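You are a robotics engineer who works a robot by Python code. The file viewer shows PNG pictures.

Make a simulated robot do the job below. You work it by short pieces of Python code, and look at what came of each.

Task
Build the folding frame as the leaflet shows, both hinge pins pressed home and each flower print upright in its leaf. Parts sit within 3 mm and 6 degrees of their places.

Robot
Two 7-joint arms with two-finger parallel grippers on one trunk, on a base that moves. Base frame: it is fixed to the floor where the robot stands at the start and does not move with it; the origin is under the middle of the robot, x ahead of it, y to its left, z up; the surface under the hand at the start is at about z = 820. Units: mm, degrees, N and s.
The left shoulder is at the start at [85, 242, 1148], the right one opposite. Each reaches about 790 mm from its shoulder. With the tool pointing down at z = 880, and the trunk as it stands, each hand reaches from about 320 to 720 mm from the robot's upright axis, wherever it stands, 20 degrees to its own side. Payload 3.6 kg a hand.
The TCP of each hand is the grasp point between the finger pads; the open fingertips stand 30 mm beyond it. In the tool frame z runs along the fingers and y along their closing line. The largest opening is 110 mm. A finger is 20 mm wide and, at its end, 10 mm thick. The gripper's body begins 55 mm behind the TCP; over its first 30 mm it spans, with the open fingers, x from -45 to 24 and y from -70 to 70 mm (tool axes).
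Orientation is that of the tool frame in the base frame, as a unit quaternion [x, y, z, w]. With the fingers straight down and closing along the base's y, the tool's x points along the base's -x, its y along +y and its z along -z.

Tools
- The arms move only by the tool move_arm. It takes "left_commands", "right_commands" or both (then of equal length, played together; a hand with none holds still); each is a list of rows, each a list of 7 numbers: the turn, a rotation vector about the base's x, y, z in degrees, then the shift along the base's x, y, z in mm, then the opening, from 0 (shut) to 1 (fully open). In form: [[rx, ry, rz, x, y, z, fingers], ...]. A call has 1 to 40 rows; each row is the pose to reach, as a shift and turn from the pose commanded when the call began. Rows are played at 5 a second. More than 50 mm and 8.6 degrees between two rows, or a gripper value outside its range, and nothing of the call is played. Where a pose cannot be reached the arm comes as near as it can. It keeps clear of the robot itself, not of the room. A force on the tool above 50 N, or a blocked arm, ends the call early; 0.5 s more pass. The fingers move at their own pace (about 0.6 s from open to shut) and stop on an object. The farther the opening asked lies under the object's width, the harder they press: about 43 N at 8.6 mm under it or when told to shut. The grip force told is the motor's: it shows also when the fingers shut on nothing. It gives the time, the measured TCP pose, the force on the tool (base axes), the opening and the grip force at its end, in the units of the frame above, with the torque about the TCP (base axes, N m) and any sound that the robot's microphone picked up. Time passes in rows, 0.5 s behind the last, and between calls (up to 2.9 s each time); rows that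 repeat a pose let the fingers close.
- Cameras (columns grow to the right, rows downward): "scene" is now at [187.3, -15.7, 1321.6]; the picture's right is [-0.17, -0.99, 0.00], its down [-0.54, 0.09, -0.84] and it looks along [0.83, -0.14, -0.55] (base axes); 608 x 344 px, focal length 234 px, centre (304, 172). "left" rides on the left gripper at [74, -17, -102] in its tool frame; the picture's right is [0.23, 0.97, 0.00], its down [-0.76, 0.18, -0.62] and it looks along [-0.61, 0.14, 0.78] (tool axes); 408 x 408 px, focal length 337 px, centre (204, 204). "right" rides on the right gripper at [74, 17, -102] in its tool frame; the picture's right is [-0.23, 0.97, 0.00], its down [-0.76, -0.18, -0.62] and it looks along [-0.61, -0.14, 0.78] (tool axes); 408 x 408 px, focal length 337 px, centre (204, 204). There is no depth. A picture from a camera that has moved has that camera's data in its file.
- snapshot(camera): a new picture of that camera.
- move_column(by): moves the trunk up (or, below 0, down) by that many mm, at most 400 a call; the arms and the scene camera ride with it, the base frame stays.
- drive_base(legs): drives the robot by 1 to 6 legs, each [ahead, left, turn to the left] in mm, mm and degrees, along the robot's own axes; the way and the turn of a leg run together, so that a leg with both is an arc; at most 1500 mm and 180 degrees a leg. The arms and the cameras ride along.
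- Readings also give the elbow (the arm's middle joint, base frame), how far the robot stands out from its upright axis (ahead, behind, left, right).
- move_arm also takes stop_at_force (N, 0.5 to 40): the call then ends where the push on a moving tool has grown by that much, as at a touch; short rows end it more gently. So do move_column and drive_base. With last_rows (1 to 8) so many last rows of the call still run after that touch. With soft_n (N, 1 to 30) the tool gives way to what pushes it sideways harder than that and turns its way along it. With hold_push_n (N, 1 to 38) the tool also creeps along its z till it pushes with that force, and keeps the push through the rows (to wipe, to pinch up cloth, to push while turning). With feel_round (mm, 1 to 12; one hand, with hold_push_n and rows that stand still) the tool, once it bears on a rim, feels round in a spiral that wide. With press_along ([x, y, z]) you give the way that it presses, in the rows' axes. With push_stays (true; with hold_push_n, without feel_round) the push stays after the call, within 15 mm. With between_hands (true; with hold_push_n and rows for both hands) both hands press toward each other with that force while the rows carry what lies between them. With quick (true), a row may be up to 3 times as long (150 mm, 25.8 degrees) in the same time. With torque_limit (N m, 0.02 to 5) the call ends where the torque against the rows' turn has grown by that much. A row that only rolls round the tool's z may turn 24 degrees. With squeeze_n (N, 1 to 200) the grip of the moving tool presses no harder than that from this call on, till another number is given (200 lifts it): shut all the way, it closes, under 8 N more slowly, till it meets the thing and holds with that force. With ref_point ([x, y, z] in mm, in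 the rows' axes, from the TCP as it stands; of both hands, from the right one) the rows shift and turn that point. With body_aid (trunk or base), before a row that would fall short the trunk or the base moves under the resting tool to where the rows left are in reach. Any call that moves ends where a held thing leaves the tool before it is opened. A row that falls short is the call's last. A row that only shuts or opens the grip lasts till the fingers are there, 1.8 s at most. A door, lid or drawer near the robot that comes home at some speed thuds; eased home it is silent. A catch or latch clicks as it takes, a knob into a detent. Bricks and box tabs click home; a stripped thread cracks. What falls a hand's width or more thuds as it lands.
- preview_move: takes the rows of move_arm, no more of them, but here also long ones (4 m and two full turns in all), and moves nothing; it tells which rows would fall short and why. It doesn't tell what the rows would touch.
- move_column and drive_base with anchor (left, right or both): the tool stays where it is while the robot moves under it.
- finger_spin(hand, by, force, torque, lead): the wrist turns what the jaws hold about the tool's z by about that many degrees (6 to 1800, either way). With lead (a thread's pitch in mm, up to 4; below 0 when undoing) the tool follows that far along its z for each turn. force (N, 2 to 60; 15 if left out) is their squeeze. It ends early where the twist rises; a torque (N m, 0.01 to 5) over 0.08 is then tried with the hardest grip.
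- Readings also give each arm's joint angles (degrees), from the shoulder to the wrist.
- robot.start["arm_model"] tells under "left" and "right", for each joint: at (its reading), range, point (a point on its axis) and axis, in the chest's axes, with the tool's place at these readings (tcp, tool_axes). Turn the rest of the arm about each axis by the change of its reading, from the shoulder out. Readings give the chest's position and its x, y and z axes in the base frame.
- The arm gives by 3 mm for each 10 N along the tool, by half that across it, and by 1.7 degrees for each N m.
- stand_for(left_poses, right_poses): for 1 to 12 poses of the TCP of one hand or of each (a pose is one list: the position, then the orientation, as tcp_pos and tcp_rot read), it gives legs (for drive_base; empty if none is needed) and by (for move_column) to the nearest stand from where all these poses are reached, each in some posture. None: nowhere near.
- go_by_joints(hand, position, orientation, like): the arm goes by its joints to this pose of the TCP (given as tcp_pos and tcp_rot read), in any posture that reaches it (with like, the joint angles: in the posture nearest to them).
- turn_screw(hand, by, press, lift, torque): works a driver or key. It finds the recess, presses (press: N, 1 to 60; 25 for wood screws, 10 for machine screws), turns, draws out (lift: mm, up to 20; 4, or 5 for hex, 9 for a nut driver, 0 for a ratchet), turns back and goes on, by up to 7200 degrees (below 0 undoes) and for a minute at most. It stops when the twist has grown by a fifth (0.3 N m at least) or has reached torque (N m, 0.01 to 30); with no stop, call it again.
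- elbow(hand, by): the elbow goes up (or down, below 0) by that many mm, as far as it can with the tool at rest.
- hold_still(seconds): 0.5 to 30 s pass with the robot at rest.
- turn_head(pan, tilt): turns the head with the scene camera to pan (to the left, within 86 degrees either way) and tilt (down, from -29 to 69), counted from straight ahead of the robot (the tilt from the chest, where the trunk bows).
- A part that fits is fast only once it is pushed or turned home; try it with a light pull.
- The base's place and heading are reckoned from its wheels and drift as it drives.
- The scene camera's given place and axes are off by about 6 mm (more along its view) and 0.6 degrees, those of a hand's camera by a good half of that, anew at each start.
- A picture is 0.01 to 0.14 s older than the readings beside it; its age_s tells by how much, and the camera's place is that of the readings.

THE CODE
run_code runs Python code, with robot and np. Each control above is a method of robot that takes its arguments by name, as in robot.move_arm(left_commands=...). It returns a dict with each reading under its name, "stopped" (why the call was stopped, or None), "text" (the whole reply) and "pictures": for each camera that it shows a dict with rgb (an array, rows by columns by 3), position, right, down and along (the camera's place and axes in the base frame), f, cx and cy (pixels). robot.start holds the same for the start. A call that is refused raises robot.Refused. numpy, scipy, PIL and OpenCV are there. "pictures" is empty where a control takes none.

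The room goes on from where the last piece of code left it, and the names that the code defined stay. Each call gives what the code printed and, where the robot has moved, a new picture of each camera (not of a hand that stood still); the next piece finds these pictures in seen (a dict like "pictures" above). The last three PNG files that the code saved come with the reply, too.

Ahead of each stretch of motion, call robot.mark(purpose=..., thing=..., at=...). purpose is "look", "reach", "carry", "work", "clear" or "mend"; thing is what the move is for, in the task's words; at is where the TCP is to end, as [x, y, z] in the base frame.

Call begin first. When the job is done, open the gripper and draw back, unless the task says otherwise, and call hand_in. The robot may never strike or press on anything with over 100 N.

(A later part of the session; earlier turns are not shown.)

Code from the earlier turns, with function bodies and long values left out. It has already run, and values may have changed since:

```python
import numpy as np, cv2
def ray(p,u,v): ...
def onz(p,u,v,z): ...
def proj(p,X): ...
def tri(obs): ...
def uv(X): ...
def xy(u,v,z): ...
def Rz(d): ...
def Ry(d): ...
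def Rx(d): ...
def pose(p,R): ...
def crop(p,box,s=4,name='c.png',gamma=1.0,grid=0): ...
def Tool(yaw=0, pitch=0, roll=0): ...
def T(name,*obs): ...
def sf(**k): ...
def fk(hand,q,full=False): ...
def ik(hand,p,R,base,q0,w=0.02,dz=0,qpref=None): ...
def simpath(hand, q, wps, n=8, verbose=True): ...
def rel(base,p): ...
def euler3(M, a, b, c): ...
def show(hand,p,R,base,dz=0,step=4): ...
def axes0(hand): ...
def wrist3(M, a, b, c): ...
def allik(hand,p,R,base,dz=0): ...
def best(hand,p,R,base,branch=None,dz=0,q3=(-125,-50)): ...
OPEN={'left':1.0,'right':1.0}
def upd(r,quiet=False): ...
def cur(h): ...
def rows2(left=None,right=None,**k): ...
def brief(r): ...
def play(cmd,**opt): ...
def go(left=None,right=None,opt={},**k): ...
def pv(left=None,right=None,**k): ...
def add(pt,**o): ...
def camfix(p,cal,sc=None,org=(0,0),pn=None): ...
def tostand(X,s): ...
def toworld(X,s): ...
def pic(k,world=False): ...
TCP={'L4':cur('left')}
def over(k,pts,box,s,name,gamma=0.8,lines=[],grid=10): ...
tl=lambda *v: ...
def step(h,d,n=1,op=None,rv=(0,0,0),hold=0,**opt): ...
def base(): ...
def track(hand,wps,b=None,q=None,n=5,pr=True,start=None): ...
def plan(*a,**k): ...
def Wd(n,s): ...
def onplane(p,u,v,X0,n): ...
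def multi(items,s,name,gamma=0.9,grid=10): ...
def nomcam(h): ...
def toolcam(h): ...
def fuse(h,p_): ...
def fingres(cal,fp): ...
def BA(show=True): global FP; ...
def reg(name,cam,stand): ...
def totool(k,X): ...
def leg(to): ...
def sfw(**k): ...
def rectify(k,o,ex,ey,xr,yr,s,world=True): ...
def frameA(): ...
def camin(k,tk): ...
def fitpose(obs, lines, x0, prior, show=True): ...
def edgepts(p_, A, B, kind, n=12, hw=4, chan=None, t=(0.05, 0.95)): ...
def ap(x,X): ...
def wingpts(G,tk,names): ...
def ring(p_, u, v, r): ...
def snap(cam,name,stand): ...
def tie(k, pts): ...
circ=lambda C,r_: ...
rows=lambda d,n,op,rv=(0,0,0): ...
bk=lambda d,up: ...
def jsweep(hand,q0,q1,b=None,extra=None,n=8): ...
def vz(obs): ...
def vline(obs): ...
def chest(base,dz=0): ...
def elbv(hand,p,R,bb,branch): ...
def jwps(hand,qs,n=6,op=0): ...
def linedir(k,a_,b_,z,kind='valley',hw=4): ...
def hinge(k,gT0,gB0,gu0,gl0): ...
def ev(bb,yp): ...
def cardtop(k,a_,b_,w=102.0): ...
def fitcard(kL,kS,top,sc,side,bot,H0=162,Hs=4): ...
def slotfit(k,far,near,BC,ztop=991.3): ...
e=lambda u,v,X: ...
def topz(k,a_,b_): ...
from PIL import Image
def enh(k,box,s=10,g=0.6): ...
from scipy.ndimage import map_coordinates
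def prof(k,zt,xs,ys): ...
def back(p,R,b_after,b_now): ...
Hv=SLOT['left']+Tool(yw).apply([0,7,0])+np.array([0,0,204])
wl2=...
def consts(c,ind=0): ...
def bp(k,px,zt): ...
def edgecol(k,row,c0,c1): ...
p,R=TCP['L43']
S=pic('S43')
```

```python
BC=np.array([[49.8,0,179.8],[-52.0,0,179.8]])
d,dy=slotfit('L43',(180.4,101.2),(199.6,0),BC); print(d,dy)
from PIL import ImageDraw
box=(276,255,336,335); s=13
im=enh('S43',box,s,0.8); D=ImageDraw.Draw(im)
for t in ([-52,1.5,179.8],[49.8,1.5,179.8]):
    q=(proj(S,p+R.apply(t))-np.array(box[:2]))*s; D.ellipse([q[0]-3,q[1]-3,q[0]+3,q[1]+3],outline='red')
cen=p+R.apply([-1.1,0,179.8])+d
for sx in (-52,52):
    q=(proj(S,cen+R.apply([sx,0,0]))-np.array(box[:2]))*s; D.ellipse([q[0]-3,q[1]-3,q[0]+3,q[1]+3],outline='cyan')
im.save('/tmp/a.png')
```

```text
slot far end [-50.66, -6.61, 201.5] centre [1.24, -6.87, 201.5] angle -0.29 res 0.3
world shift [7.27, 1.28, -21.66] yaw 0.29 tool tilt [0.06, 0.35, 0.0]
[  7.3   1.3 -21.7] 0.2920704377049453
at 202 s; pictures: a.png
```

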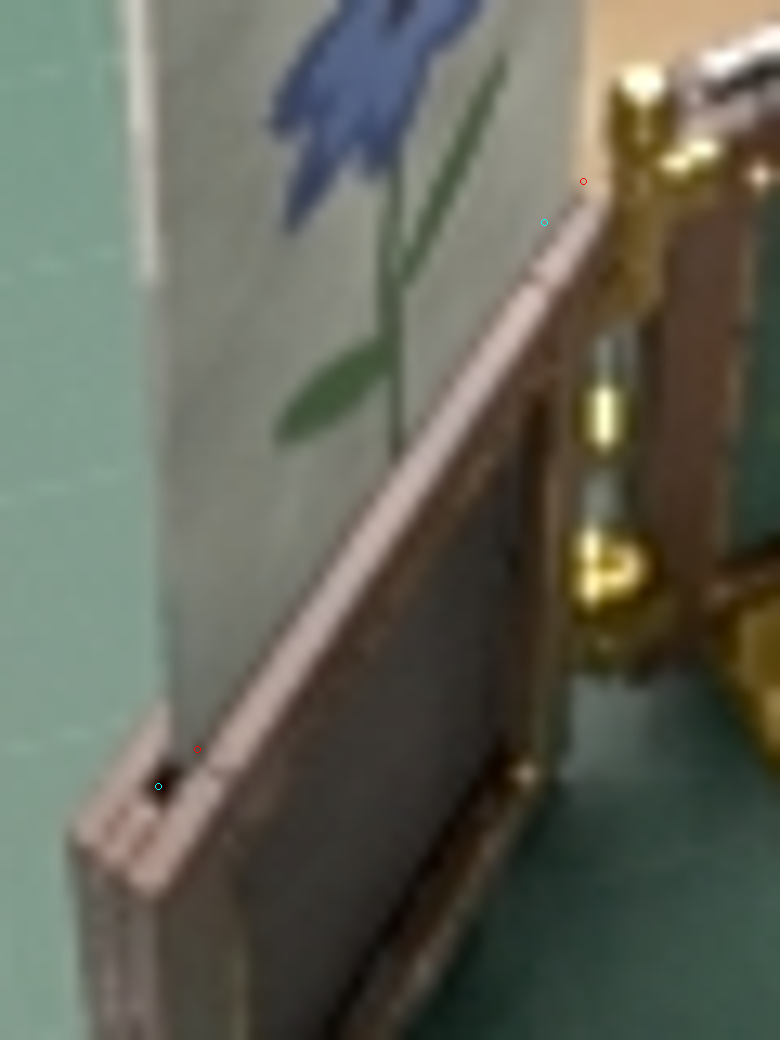

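```python
p0=cur('left')[0]
dd=np.array([d[0],d[1],d[2]+3.8])
robot.mark(purpose="work",thing="flower print",at=[float(v) for v in p0+dd])
r=step('left',list(dd),n=3,rv=(0,0,dy))
snap('left','L44',10); snap('scene','S44',10)
def gap(k):
    zt=TCP[k][0][2]-991.3; print('zt',zt.round(1))
    ys=np.arange(-10,1.1,0.5)
    print('y    ',' '.join('%5.1f'%y for y in ys))
    for j,(x0,x1) in enumerate([(-48,-30),(-25,0),(5,25)]):
        print(k,j,' '.join('%5.0f'%v for v in prof(k,zt,np.linspace(x0,x1,40),ys).mean((0,2))))
    xs=np.arange(-58,-47,0.5)
    print('x  ',' '.join('%5.1f'%y for y in xs))
    print(k,' '.join('%5.0f'%v for v in prof(k,zt,xs,np.array([-2.6,-2.3,-2.0])).mean((1,2))))
gap('L44')
enh('L44',(165,0,225,130),8,0.7).save('/tmp/a.png')
enh('S44',(276,255,336,335),12,0.8).save('/tmp/b.png')
```

```text
t 203.0 stopped None
  left [ 577.8 -168.3 1176. ] [0.865, -0.502, 0.001, -0.001] F [-0.6  0.3 -0.3] T [0.02, -0.02, 0.03] w 1.6 g 42.8 q [100, 22, -75, 107, 148, -132, -69]
  right [ 470.7 -340.9 1077.7] [0.685, -0.177, 0.684, 0.178] F [-0.8  0.2  0.5] T [-0.01, -0.02, 0.02] w 44.5 g 0.2 q [71, 46, -112, 140, -4, -114, -42]
  >> left joints allow a turn about the tool's z of: [120.0, -300.0]
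  >> stops so far: 1
zt 185.2
y     -10.0  -9.5  -9.0  -8.5  -8.0  -7.5  -7.0  -6.5  -6.0  -5.5  -5.0  -4.5  -4.0  -3.5  -3.0  -2.5  -2.0  -1.5  -1.0  -0.5   0.0   0.5   1.0
L44 0    94    94    93    92    90    85    76    65    58    56    56    56    56    56    55    57    72   102   141   170   182   185   185
L44 1    80    79    80    80    80    79    74    67    62    59    58    58    57    57    56    56    71   103   144   173   183   186   186
L44 2    77    76    77    80    82    82    78    72    66    62    60    60    59    58    56    57    73   110   155   183   191   192   192
x   -58.0 -57.5 -57.0 -56.5 -56.0 -55.5 -55.0 -54.5 -54.0 -53.5 -53.0 -52.5 -52.0 -51.5 -51.0 -50.5 -50.0 -49.5 -49.0 -48.5 -48.0 -47.5
L44    65    66    68    70    72    74    71    69    67    67    66    67    67    68    70    70    68    69    69    68    68    68
at 203 s; pictures: scene, right, left, a.png, b.png
```

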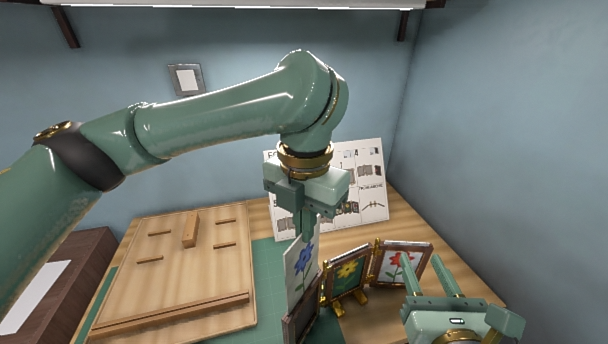

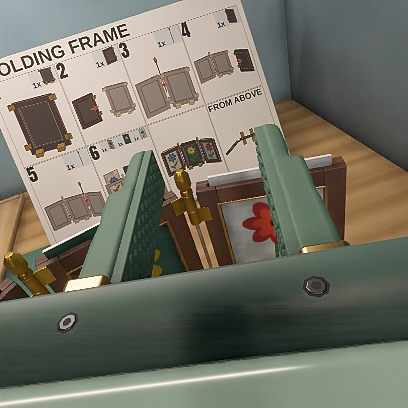

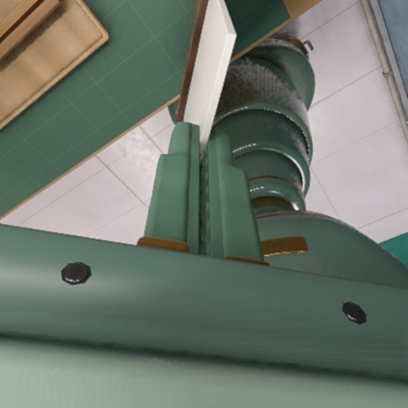

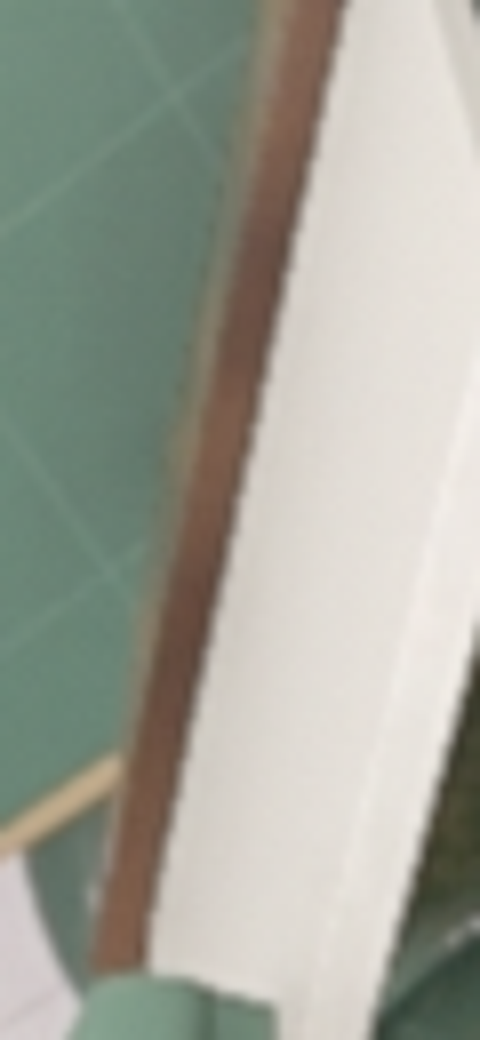

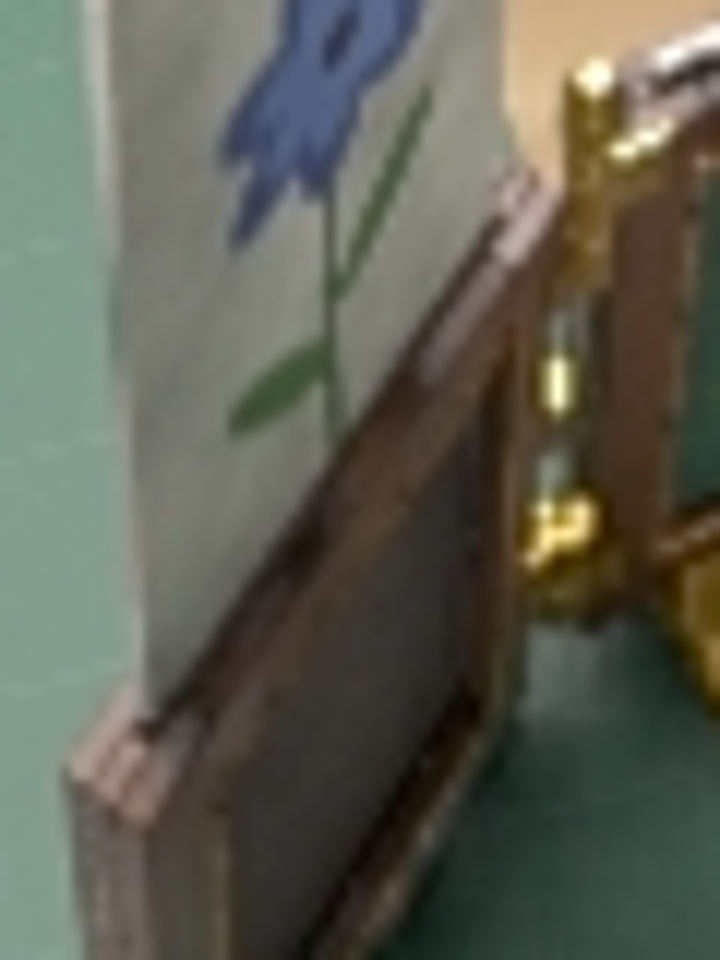

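```python
p,R=TCP['L43']; p2,R2=TCP['L44']
for t in ([-50.66,-6.61,201.5],[53.1,-7.13,201.5]):
    print(R2.inv().apply(p+R.apply(t)-p2).round(2))
print(p2,cur('left')[0], R2.apply([0,0,1]).round(4))
print(bp('L44',(176.3,121.3),185.2), bp('L43',(171,110.3),201.5), bp('L36',(175.6,121.3),181.4))
enh('L44',(168,100,198,130),24,0.7).save('/tmp/a.png')
```

```text
[-53.2  -0.3 185.2]
[ 50.5   0.3 184.9]
[ 577.2 -168.2 1176.5] [ 577.8 -168.3 1176. ] [ 0.  0. -1.]
[-63.4  -6.8 185.2] [-61.3 -13.2 201.5] [-61.8  -7.6 181.4]
at 203 s; pictures: a.png
```

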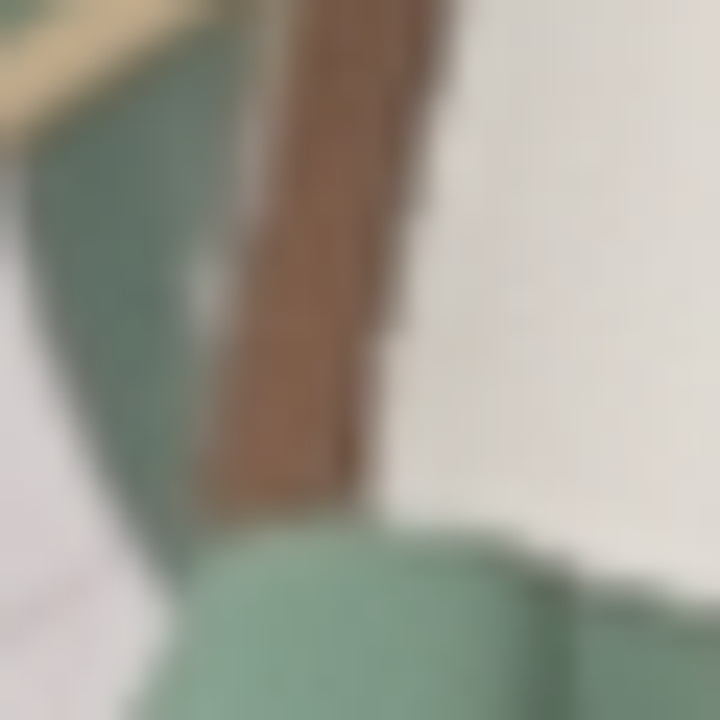

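```python
ys=np.arange(-10,5.1,0.5)
print('y      ',' '.join('%4.1f'%y for y in ys))
for j,(x0,x1) in enumerate([(-48,-35),(-25,0),(5,25)]):
    xs=np.linspace(x0,x1,40)
    for k,sh in (('L43',6.61+0.005*((x0+x1)/2+50)),('L44',0)):
        zt=TCP[k][0][2]-991.3
        o=prof(k,zt,xs,ys-sh).mean(0)
        print(k,j,'G',' '.join('%4.0f'%v for v in o[:,1]))
        print(k,j,'R',' '.join('%4.0f'%v for v in o[:,0]))
```

```text
y       -10.0 -9.5 -9.0 -8.5 -8.0 -7.5 -7.0 -6.5 -6.0 -5.5 -5.0 -4.5 -4.0 -3.5 -3.0 -2.5 -2.0 -1.5 -1.0 -0.5  0.0  0.5  1.0  1.5  2.0  2.5  3.0  3.5  4.0  4.5  5.0
L43 0 G  101  101   99   96   92   84   73   65   60   58   58   58   59   60   59   54   42   26   13    6    5    7   11   19   29   40   49   55   56   55   59
L43 0 R   95   96   97   98   98   95   90   87   87   88   89   90   90   90   87   79   62   43   25   15   13   14   20   29   44   58   71   79   82   81   82
L44 0 G  105  103  101   99   95   88   77   65   57   53   53   54   54   54   53   55   70  100  139  170  182  186  186  186  187  188  189  190  191  192  193
L44 0 R  104  105  106  106  106  103   96   87   82   80   81   81   81   80   78   76   87  113  149  178  189  192  192  192  193  195  196  198  199  200  201
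L43 1 G   86   86   85   84   81   75   68   62   58   57   56   56   56   57   56   50   38   26   17   17   19   20   21   24   31   40   49   53   54   54   54
L43 1 R   63   64   66   68   72   75   77   79   82   83   84   84   84   83   80   70   53   36   22   18   18   20   23   29   42   57   70   79   82   81   79
L44 1 G   90   88   87   86   85   82   76   66   59   55   54   53   53   52   52   53   69  102  144  173  184  187  187  188  190  191  193  195  196  197  199
L44 1 R   75   78   82   85   88   90   89   84   81   80   81   81   80   79   76   74   86  115  154  182  192  194  194  195  197  199  200  202  204  205  206
L43 2 G   81   81   80   79   77   73   67   61   58   56   56   56   56   56   55   48   35   21   12   14   16   15   15   19   31   44   54   57   57   55   53
L43 2 R   62   63   64   66   71   74   77   79   80   81   82   82   82   82   78   68   50   31   17   15   16   15   17   26   42   60   75   82   83   82   79
L44 2 G   86   84   85   87   87   85   80   71   63   58   56   55   54   53   52   53   71  109  154  183  192  193  193  194  195  197  199  200  202  203  204
L44 2 R   72   73   78   84   88   90   90   87   84   81   81   81   80   78   76   74   88  122  164  191  199  200  200  201  203  205  206  208  209  210  211
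at 203 s; pictures: none, as the robot has not moved
```

```python
p0,R0=cur('left'); e=R0.apply([0,0.65,0])
robot.mark(purpose="work",thing="flower print",at=[float(p0[0]+e[0]),float(p0[1]+e[1]),1024.0])
rw=[[0,0,0,e[0],e[1],z,0] for z in (-2,-4,-7,-11,-15)]
r=play({'left_commands':rw},stop_at_force=3)
snap('left','L45',10)
if r['stopped'] is None:
    z=cur('left')[0][2]
    r=step('left',[0,0,1024-z],n=28,stop_at_force=4)
snap('left','L46',10); snap('scene','S46',10)
```

```text
t 204.5 stopped None
  left [ 577.2 -169.3 1162.3] [0.864, -0.503, 0.0, -0.003] F [ 0.8  0.5 -0.7] T [0.01, -0.03, 0.02] w 1.6 g 43.0 q [98, 22, -75, 108, 145, -132, -69]
  right [ 470.7 -340.9 1077.7] [0.684, -0.178, 0.684, 0.178] F [0.3 0.  0.5] T [0.03, 0.01, -0.02] w 44.5 g 0.1 q [71, 46, -112, 140, -4, -114, -42]
  >> left joints allow a turn about the tool's z of: [130.0, -300.0]
  >> stops so far: 1
t 210.4 stopped None
  left [ 577.  -168.3 1022.7] [0.864, -0.503, 0.0, -0.003] F [ 0.2  0.7 -1.1] T [-0.03, 0.02, 0.0] w 1.6 g 42.8 q [76, 23, -76, 110, 121, -128, -74]
  right [ 470.7 -340.9 1077.6] [0.685, -0.178, 0.684, 0.179] F [ 0.4  0.1 -0.1] T [0.04, -0.03, -0.05] w 44.5 g 0.0 q [71, 46, -112, 141, -3, -114, -43]
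  >> left joints allow a turn about the tool's z of: [120.0, -300.0]
  >> stops so far: 1
at 210 s; pictures: scene, right, left
```

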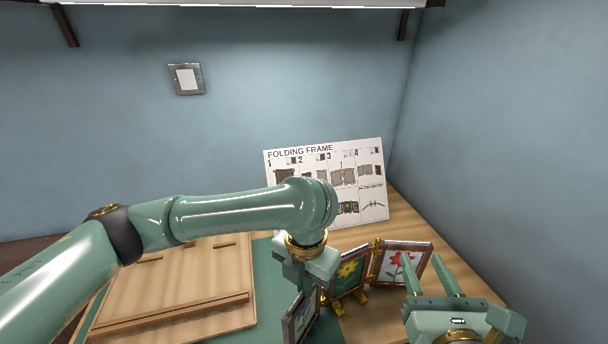

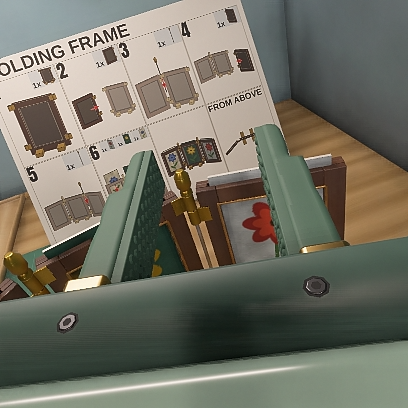

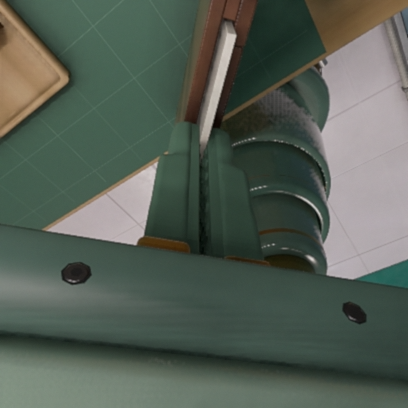

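```python
snap('right','R46',10)
enh('R46',(150,125,230,185),12,1.0).save('/tmp/a.png')
g=globals()
print([k for k,v in g.items() if isinstance(v,dict) and any(str(x).startswith('S1') for x in v.keys())])
```

```text
['PICS', 'PN', 'g']
at 210 s; pictures: a.png
```

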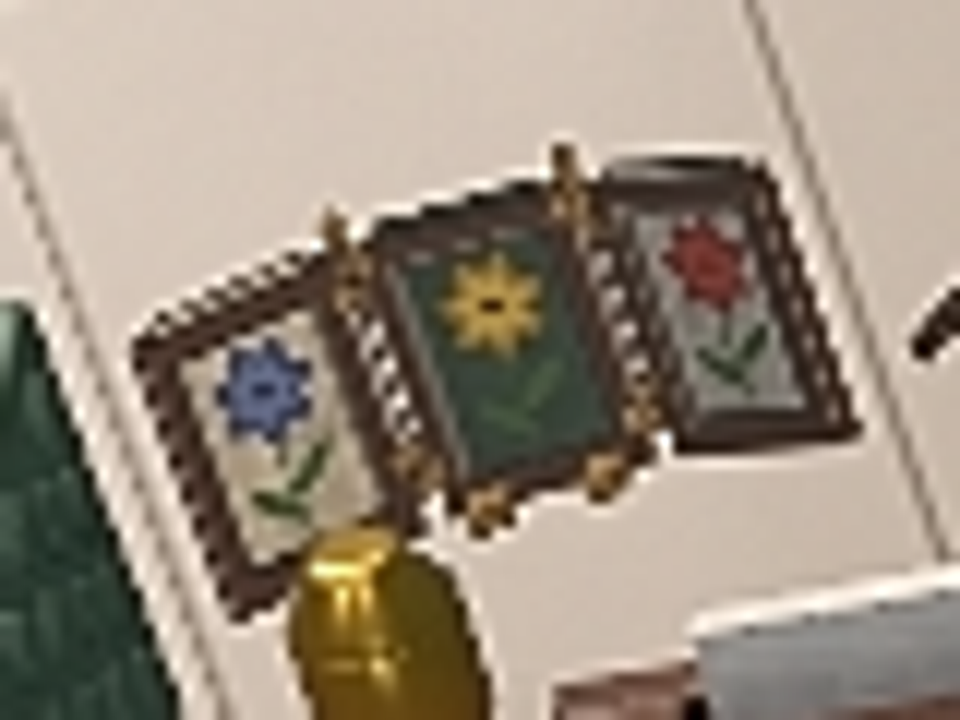

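```python
p0=cur('left')[0]
robot.mark(purpose="clear",thing="flower print",at=[float(p0[0]),float(p0[1]),float(p0[2]+115)])
r=play({'left_commands':[[0,0,0,0,0,0,.16],[0,0,0,0,0,0,.2],[0,0,0,0,0,8,.25],[0,0,0,0,0,26,.3],[0,0,0,0,0,58,.4],[0,0,0,0,0,92,.5],[0,0,0,0,0,115,.55]]})
OPEN['left']=0.55
snap('left','L47',10); snap('scene','S47',10); snap('right','R47',10)
print([l for l in r['text'].split('\n') if 'sound' in l.lower()])
enh('S47',(265,220,455,344),5,0.9).save('/tmp/a.png')
enh('L47',(150,0,250,170),6,0.7).save('/tmp/b.png')
```

```text
t 212.6 stopped None
  left [ 576.6 -167.4 1137.7] [0.864, -0.503, 0.001, -0.002] F [-0.4  0.7  0.2] T [0.0, 0.01, -0.02] w 60.5 g 0.1 q [95, 23, -76, 109, 142, -130, -69]
  right [ 470.7 -340.9 1077.5] [0.684, -0.178, 0.684, 0.179] F [ 0.4  0.8 -0.2] T [0.01, 0.01, 0.03] w 44.5 g 0.1 q [71, 46, -111, 141, -3, -115, -43]
  >> left joints allow a turn about the tool's z of: [130.0, -300.0]
  >> stops so far: 1
[]
at 213 s; pictures: scene, left, a.png, b.png
```

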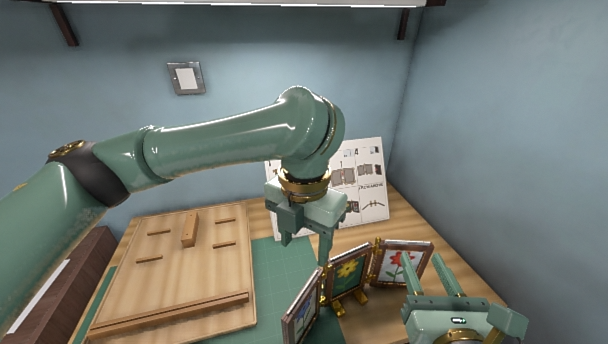

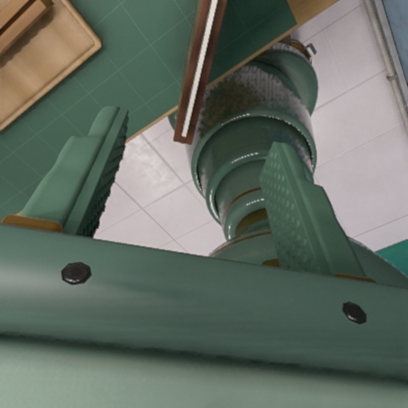

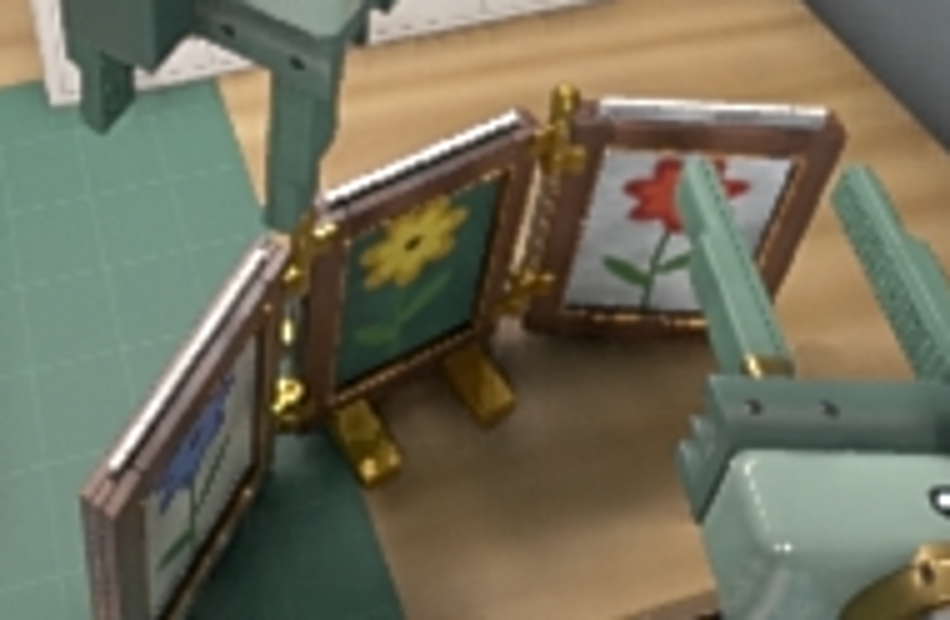

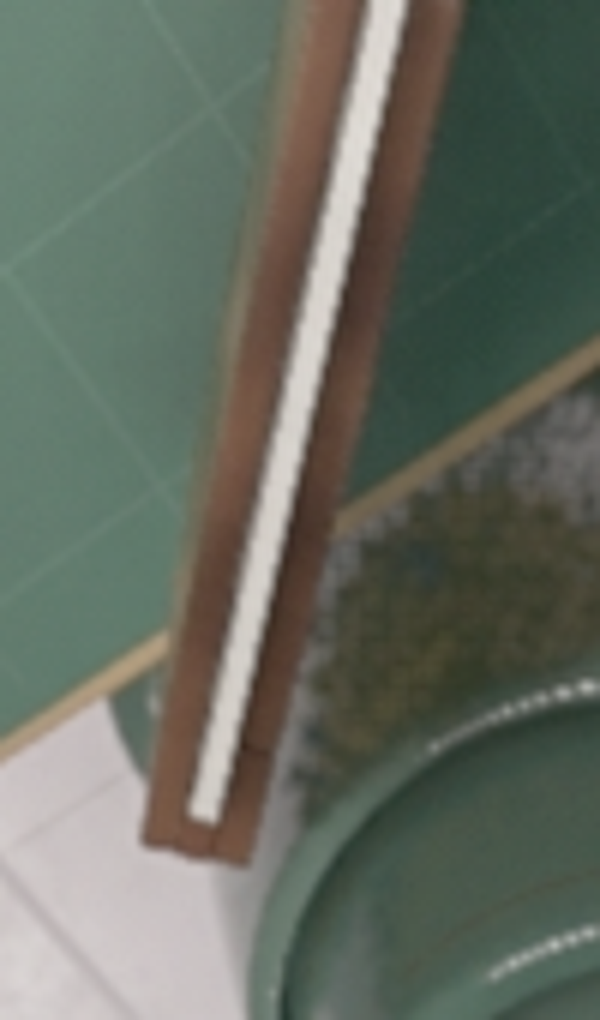

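```python
P=pic('L47'); p,R=TCP['L47']
end=bp('L47',(182.8,142.5),p[2]-991.3); print('leaf end',end)
for z in (995,999,1003,1007):
    print(z,bp('L47',(183.8,136.7),p[2]-z)-end)
a=onz(P,183.8,136.7,999); b=onz(P,214.3,0,999); v=b-a; print('left wing heading',np.degrees(np.arctan2(v[1],v[0]))+90)
S=pic('S47'); hd={}
for nm,(A,B) in {'blue':((288.2,313.6),(319,269)),'yellow':((330,260.6),(368.4,242.6)),'red':((384.6,240),(430.2,242))}.items():
    a=onz(S,*A,999); b=onz(S,*B,999); v=b-a; hd[nm]=np.degrees(np.arctan2(v[1],v[0]))+90
    print(nm,a.round(1),b.round(1),np.linalg.norm(v).round(1),hd[nm].round(1))
print('wing angles',hd['blue']-hd['yellow'],hd['yellow']-hd['red'])
im1=enh('R47',(0,235,70,305),7,0.9); im2=enh('R47',(155,160,225,230),7,0.9)
o=Image.new('RGB',(980,490)); o.paste(im1,(0,0)); o.paste(im2,(490,0)); o.save('/tmp/a.png')
enh('S40',(200,205,360,344),6,0.9).save('/tmp/b.png')
```

```text
leaf end [-62.6   0.6 146.9]
995 [ 7.3 -0.5 -3.7]
999 [ 9.3 -0.7 -7.7]
1003 [ 11.4  -1.  -11.7]
1007 [ 13.5  -1.3 -15.7]
left wing heading 29.575552972881006
blue [ 550.5 -121.6  999. ] [ 602.1 -214.5  999. ] 106.2 29.1
yellow [ 608.9 -245.8  999. ] [ 609.3 -351.7  999. ] 105.9 0.3
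red [ 598.  -390.7  999. ] [ 544.8 -481.2  999. ] 104.9 -30.4
wing angles 28.818042982943837 30.688843119937957
at 213 s; pictures: a.png, b.png
```

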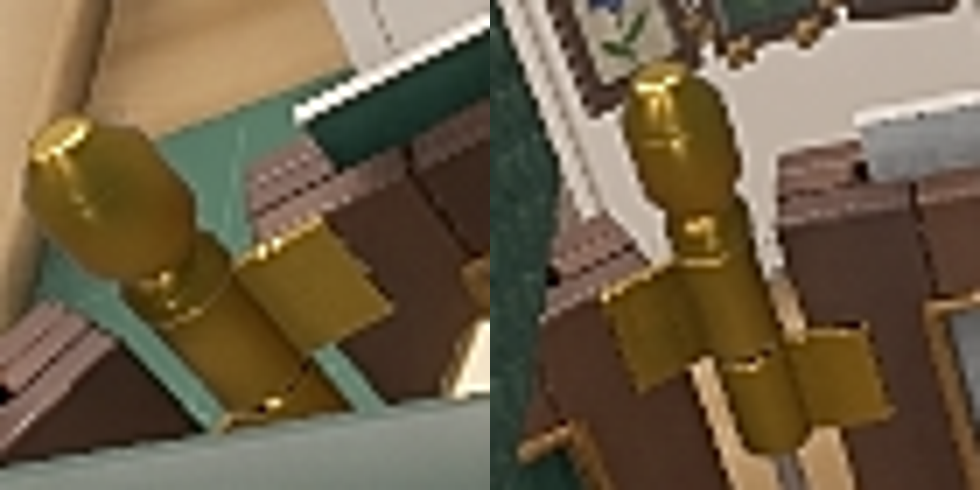

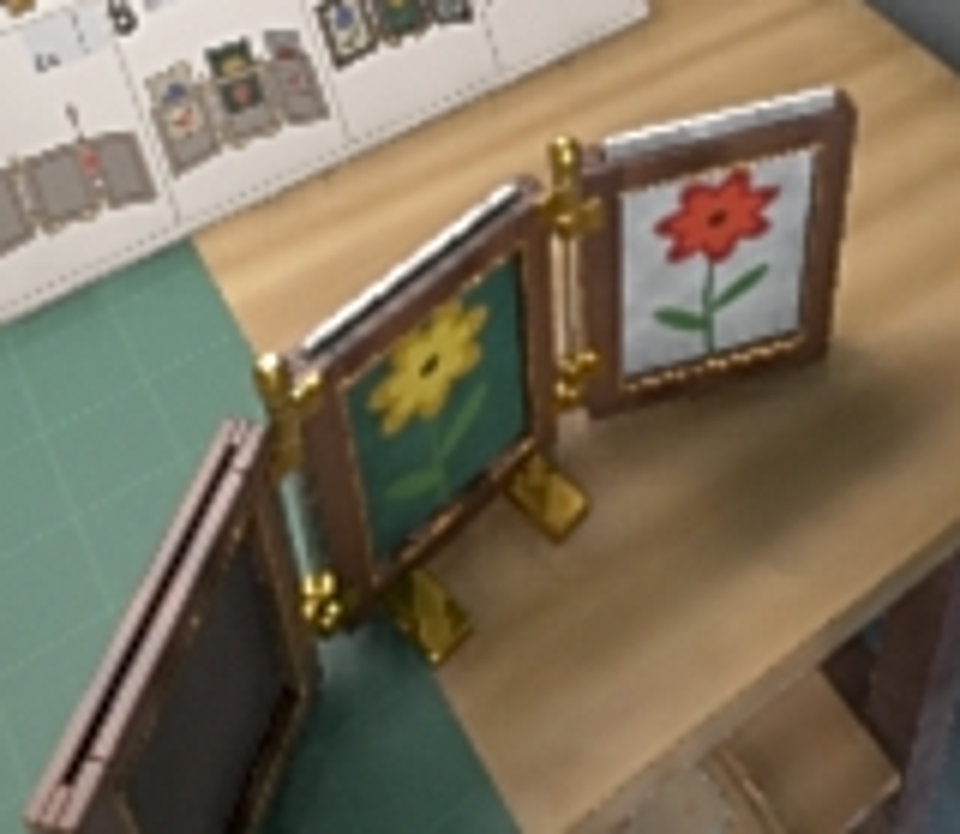

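```python
ims=[enh('L47',(172,122,196,148),18,0.7),enh('L38',(166,182,190,208),18,0.7)]
o=Image.new('RGB',(864,468)); o.paste(ims[0],(0,0)); o.paste(ims[1],(432,0)); o.save('/tmp/a.png')
ims=[enh('S47',(278,300,302,326),18,0.8),enh('S41',(278,300,302,326),18,0.8)]
o=Image.new('RGB',(864,468)); o.paste(ims[0],(0,0)); o.paste(ims[1],(432,0)); o.save('/tmp/b.png')
ims=[enh('S47',(310,254,338,280),16,0.8),enh('S41',(310,254,338,280),16,0.8)]
o=Image.new('RGB',(896,416)); o.paste(ims[0],(0,0)); o.paste(ims[1],(448,0)); o.save('/tmp/c.png')
for k in ('L47','L38'):
    p,R=TCP[k]; zt=p[2]-991.3
    xs=np.arange(-68,-46,0.5)
    print(k,'x',' '.join('%5.1f'%y for y in xs))
    print(k,'c',' '.join('%5.0f'%v for v in prof(k,zt,xs,np.array([-0.5,0,0.5,1])).mean((1,2))))
    print(k,'b',' '.join('%5.0f'%v for v in prof(k,zt,xs,np.array([-4.5,-4,-3.5])).mean((1,2))))
```

```text
L47 x -68.0 -67.5 -67.0 -66.5 -66.0 -65.5 -65.0 -64.5 -64.0 -63.5 -63.0 -62.5 -62.0 -61.5 -61.0 -60.5 -60.0 -59.5 -59.0 -58.5 -58.0 -57.5 -57.0 -56.5 -56.0 -55.5 -55.0 -54.5 -54.0 -53.5 -53.0 -52.5 -52.0 -51.5 -51.0 -50.5 -50.0 -49.5 -49.0 -48.5 -48.0 -47.5 -47.0 -46.5
L47 c   174   174   174   174   175   177   175   170   146   117    87    64    58    57    58    58    58    57    56    59    67    94   126   157   179   183   183   181   181   182   181   181   181   181   181   182   184   185   185   185   184   183   183   183
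L47 b   174   173   173   173   174   175   176   177   169   153   118    87    66    57    60    60    61    61    62    61    60    60    60    59    59    59    59    59    58    58    58    57    58    58    57    57    57    57    57    56    56    56    56    55
L38 x -68.0 -67.5 -67.0 -66.5 -66.0 -65.5 -65.0 -64.5 -64.0 -63.5 -63.0 -62.5 -62.0 -61.5 -61.0 -60.5 -60.0 -59.5 -59.0 -58.5 -58.0 -57.5 -57.0 -56.5 -56.0 -55.5 -55.0 -54.5 -54.0 -53.5 -53.0 -52.5 -52.0 -51.5 -51.0 -50.5 -50.0 -49.5 -49.0 -48.5 -48.0 -47.5 -47.0 -46.5
L38 c    24    24    24    22    22    21    24    35    54    77    91    99    99    98    99    99   100   100    98    99   124   162   209   231   237   235   234   233   233   232   234   234   233   232   232   231   232   233   233   233   233   232   232   232
L38 b   101    97    94    90    88    85    83    80    81    84    90    96   100   101   101   100    99   100   101   102   101   101   101   101   101   100   100   100    99    99    98    98    99    99    99    98    97    96    95    95    95    94    95    95
at 213 s; pictures: a.png, b.png, c.png
```

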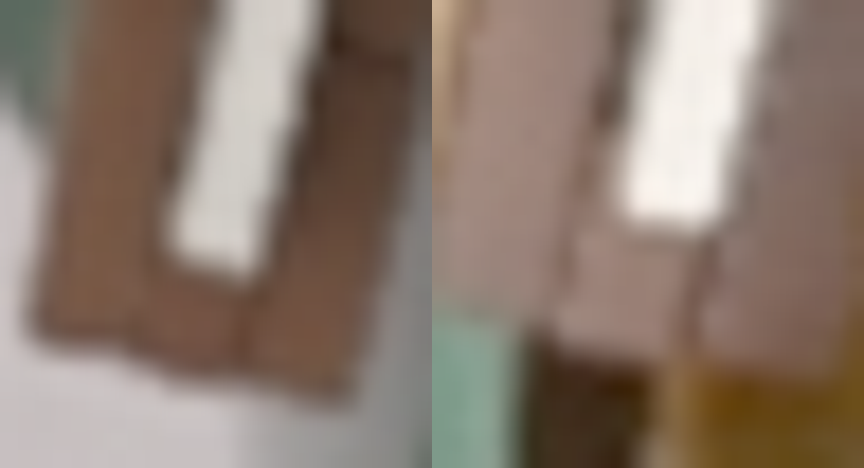

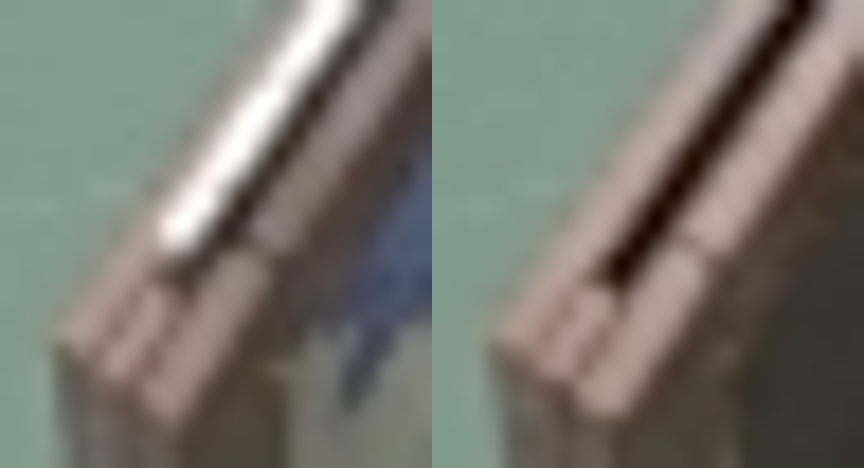

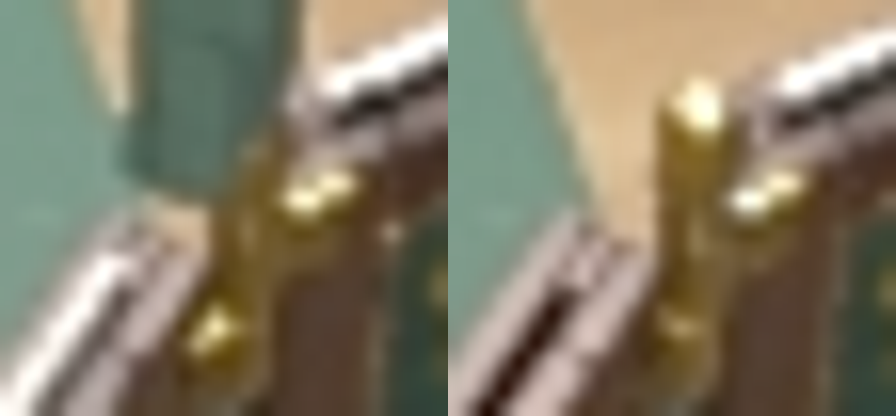

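```python
p,R=TCP['L47']
ex=R.apply([1,0,0]); ex[2]=0; ex/=np.linalg.norm(ex); ey=np.cross([0,0,-1],ex)
O=p+R.apply([-1,0,p[2]-991.3]); O[2]=991.3
def profw(k,xs,ys):
    P=pic(k); a=P['rgb'].astype(float).mean(2); out=np.zeros((len(xs),len(ys)))
    for i,x in enumerate(xs):
        px=np.array([proj(P,O+ex*x+ey*y) for y in ys])
        out[i]=map_coordinates(a,[px[:,1]-0.5,px[:,0]-0.5],order=3,mode='nearest')
    return out.mean(0)
ys=np.arange(-12,12.1,1.0)
print('y  ',' '.join('%4.0f'%v for v in ys))
for k in ('S41','S42','S47'): print(k,' '.join('%4.0f'%v for v in profw(k,np.linspace(-35,35,40),ys)))
ys=np.arange(-9,9.1,0.5)
print('y  ',' '.join('%4.1f'%v for v in ys))
print('L47',' '.join('%4.0f'%v for v in profw('L47',np.linspace(-35,25,40),ys)))
for k in ('S47','L47'):
    c=np.array(pic(k)['position'])-O; print(k,'cam',(c@ex).round(1),(c@ey).round(1),c[2].round(1))
```

```text
y    -12  -11  -10   -9   -8   -7   -6   -5   -4   -3   -2   -1    0    1    2    3    4    5    6    7    8    9   10   11   12
S41  123  122  121  123  133  150  164  169  153  112   58   18   17   56  110  152  168  168  156  120   74   44   40   46   53
S42  123  123  122  121  125  138  156  168  167  143   95   42   14   29   75  126  158  168  165  147  106   63   42   44   52
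S47  124  125  124  122  123  131  148  180  221  250  238  181  107   59   58   90  119  130  128  110   79   53   45   47   50
y   -9.0 -8.5 -8.0 -7.5 -7.0 -6.5 -6.0 -5.5 -5.0 -4.5 -4.0 -3.5 -3.0 -2.5 -2.0 -1.5 -1.0 -0.5  0.0  0.5  1.0  1.5  2.0  2.5  3.0  3.5  4.0  4.5  5.0  5.5  6.0  6.5  7.0  7.5  8.0  8.5  9.0
L47   73   73   72   67   61   56   55   53   52   51   50   48   47   48   62   97  143  181  192  191  193  188  156   97   46   28   32   34   35   37   38   40   42   44   45   46   46
S47 cam -213.2 140.3 440.2
L47 cam 71.5 -14.8 247.8
at 213 s; pictures: none, as the robot has not moved
```

Request:
hand_in()

```text
Handed in.
```

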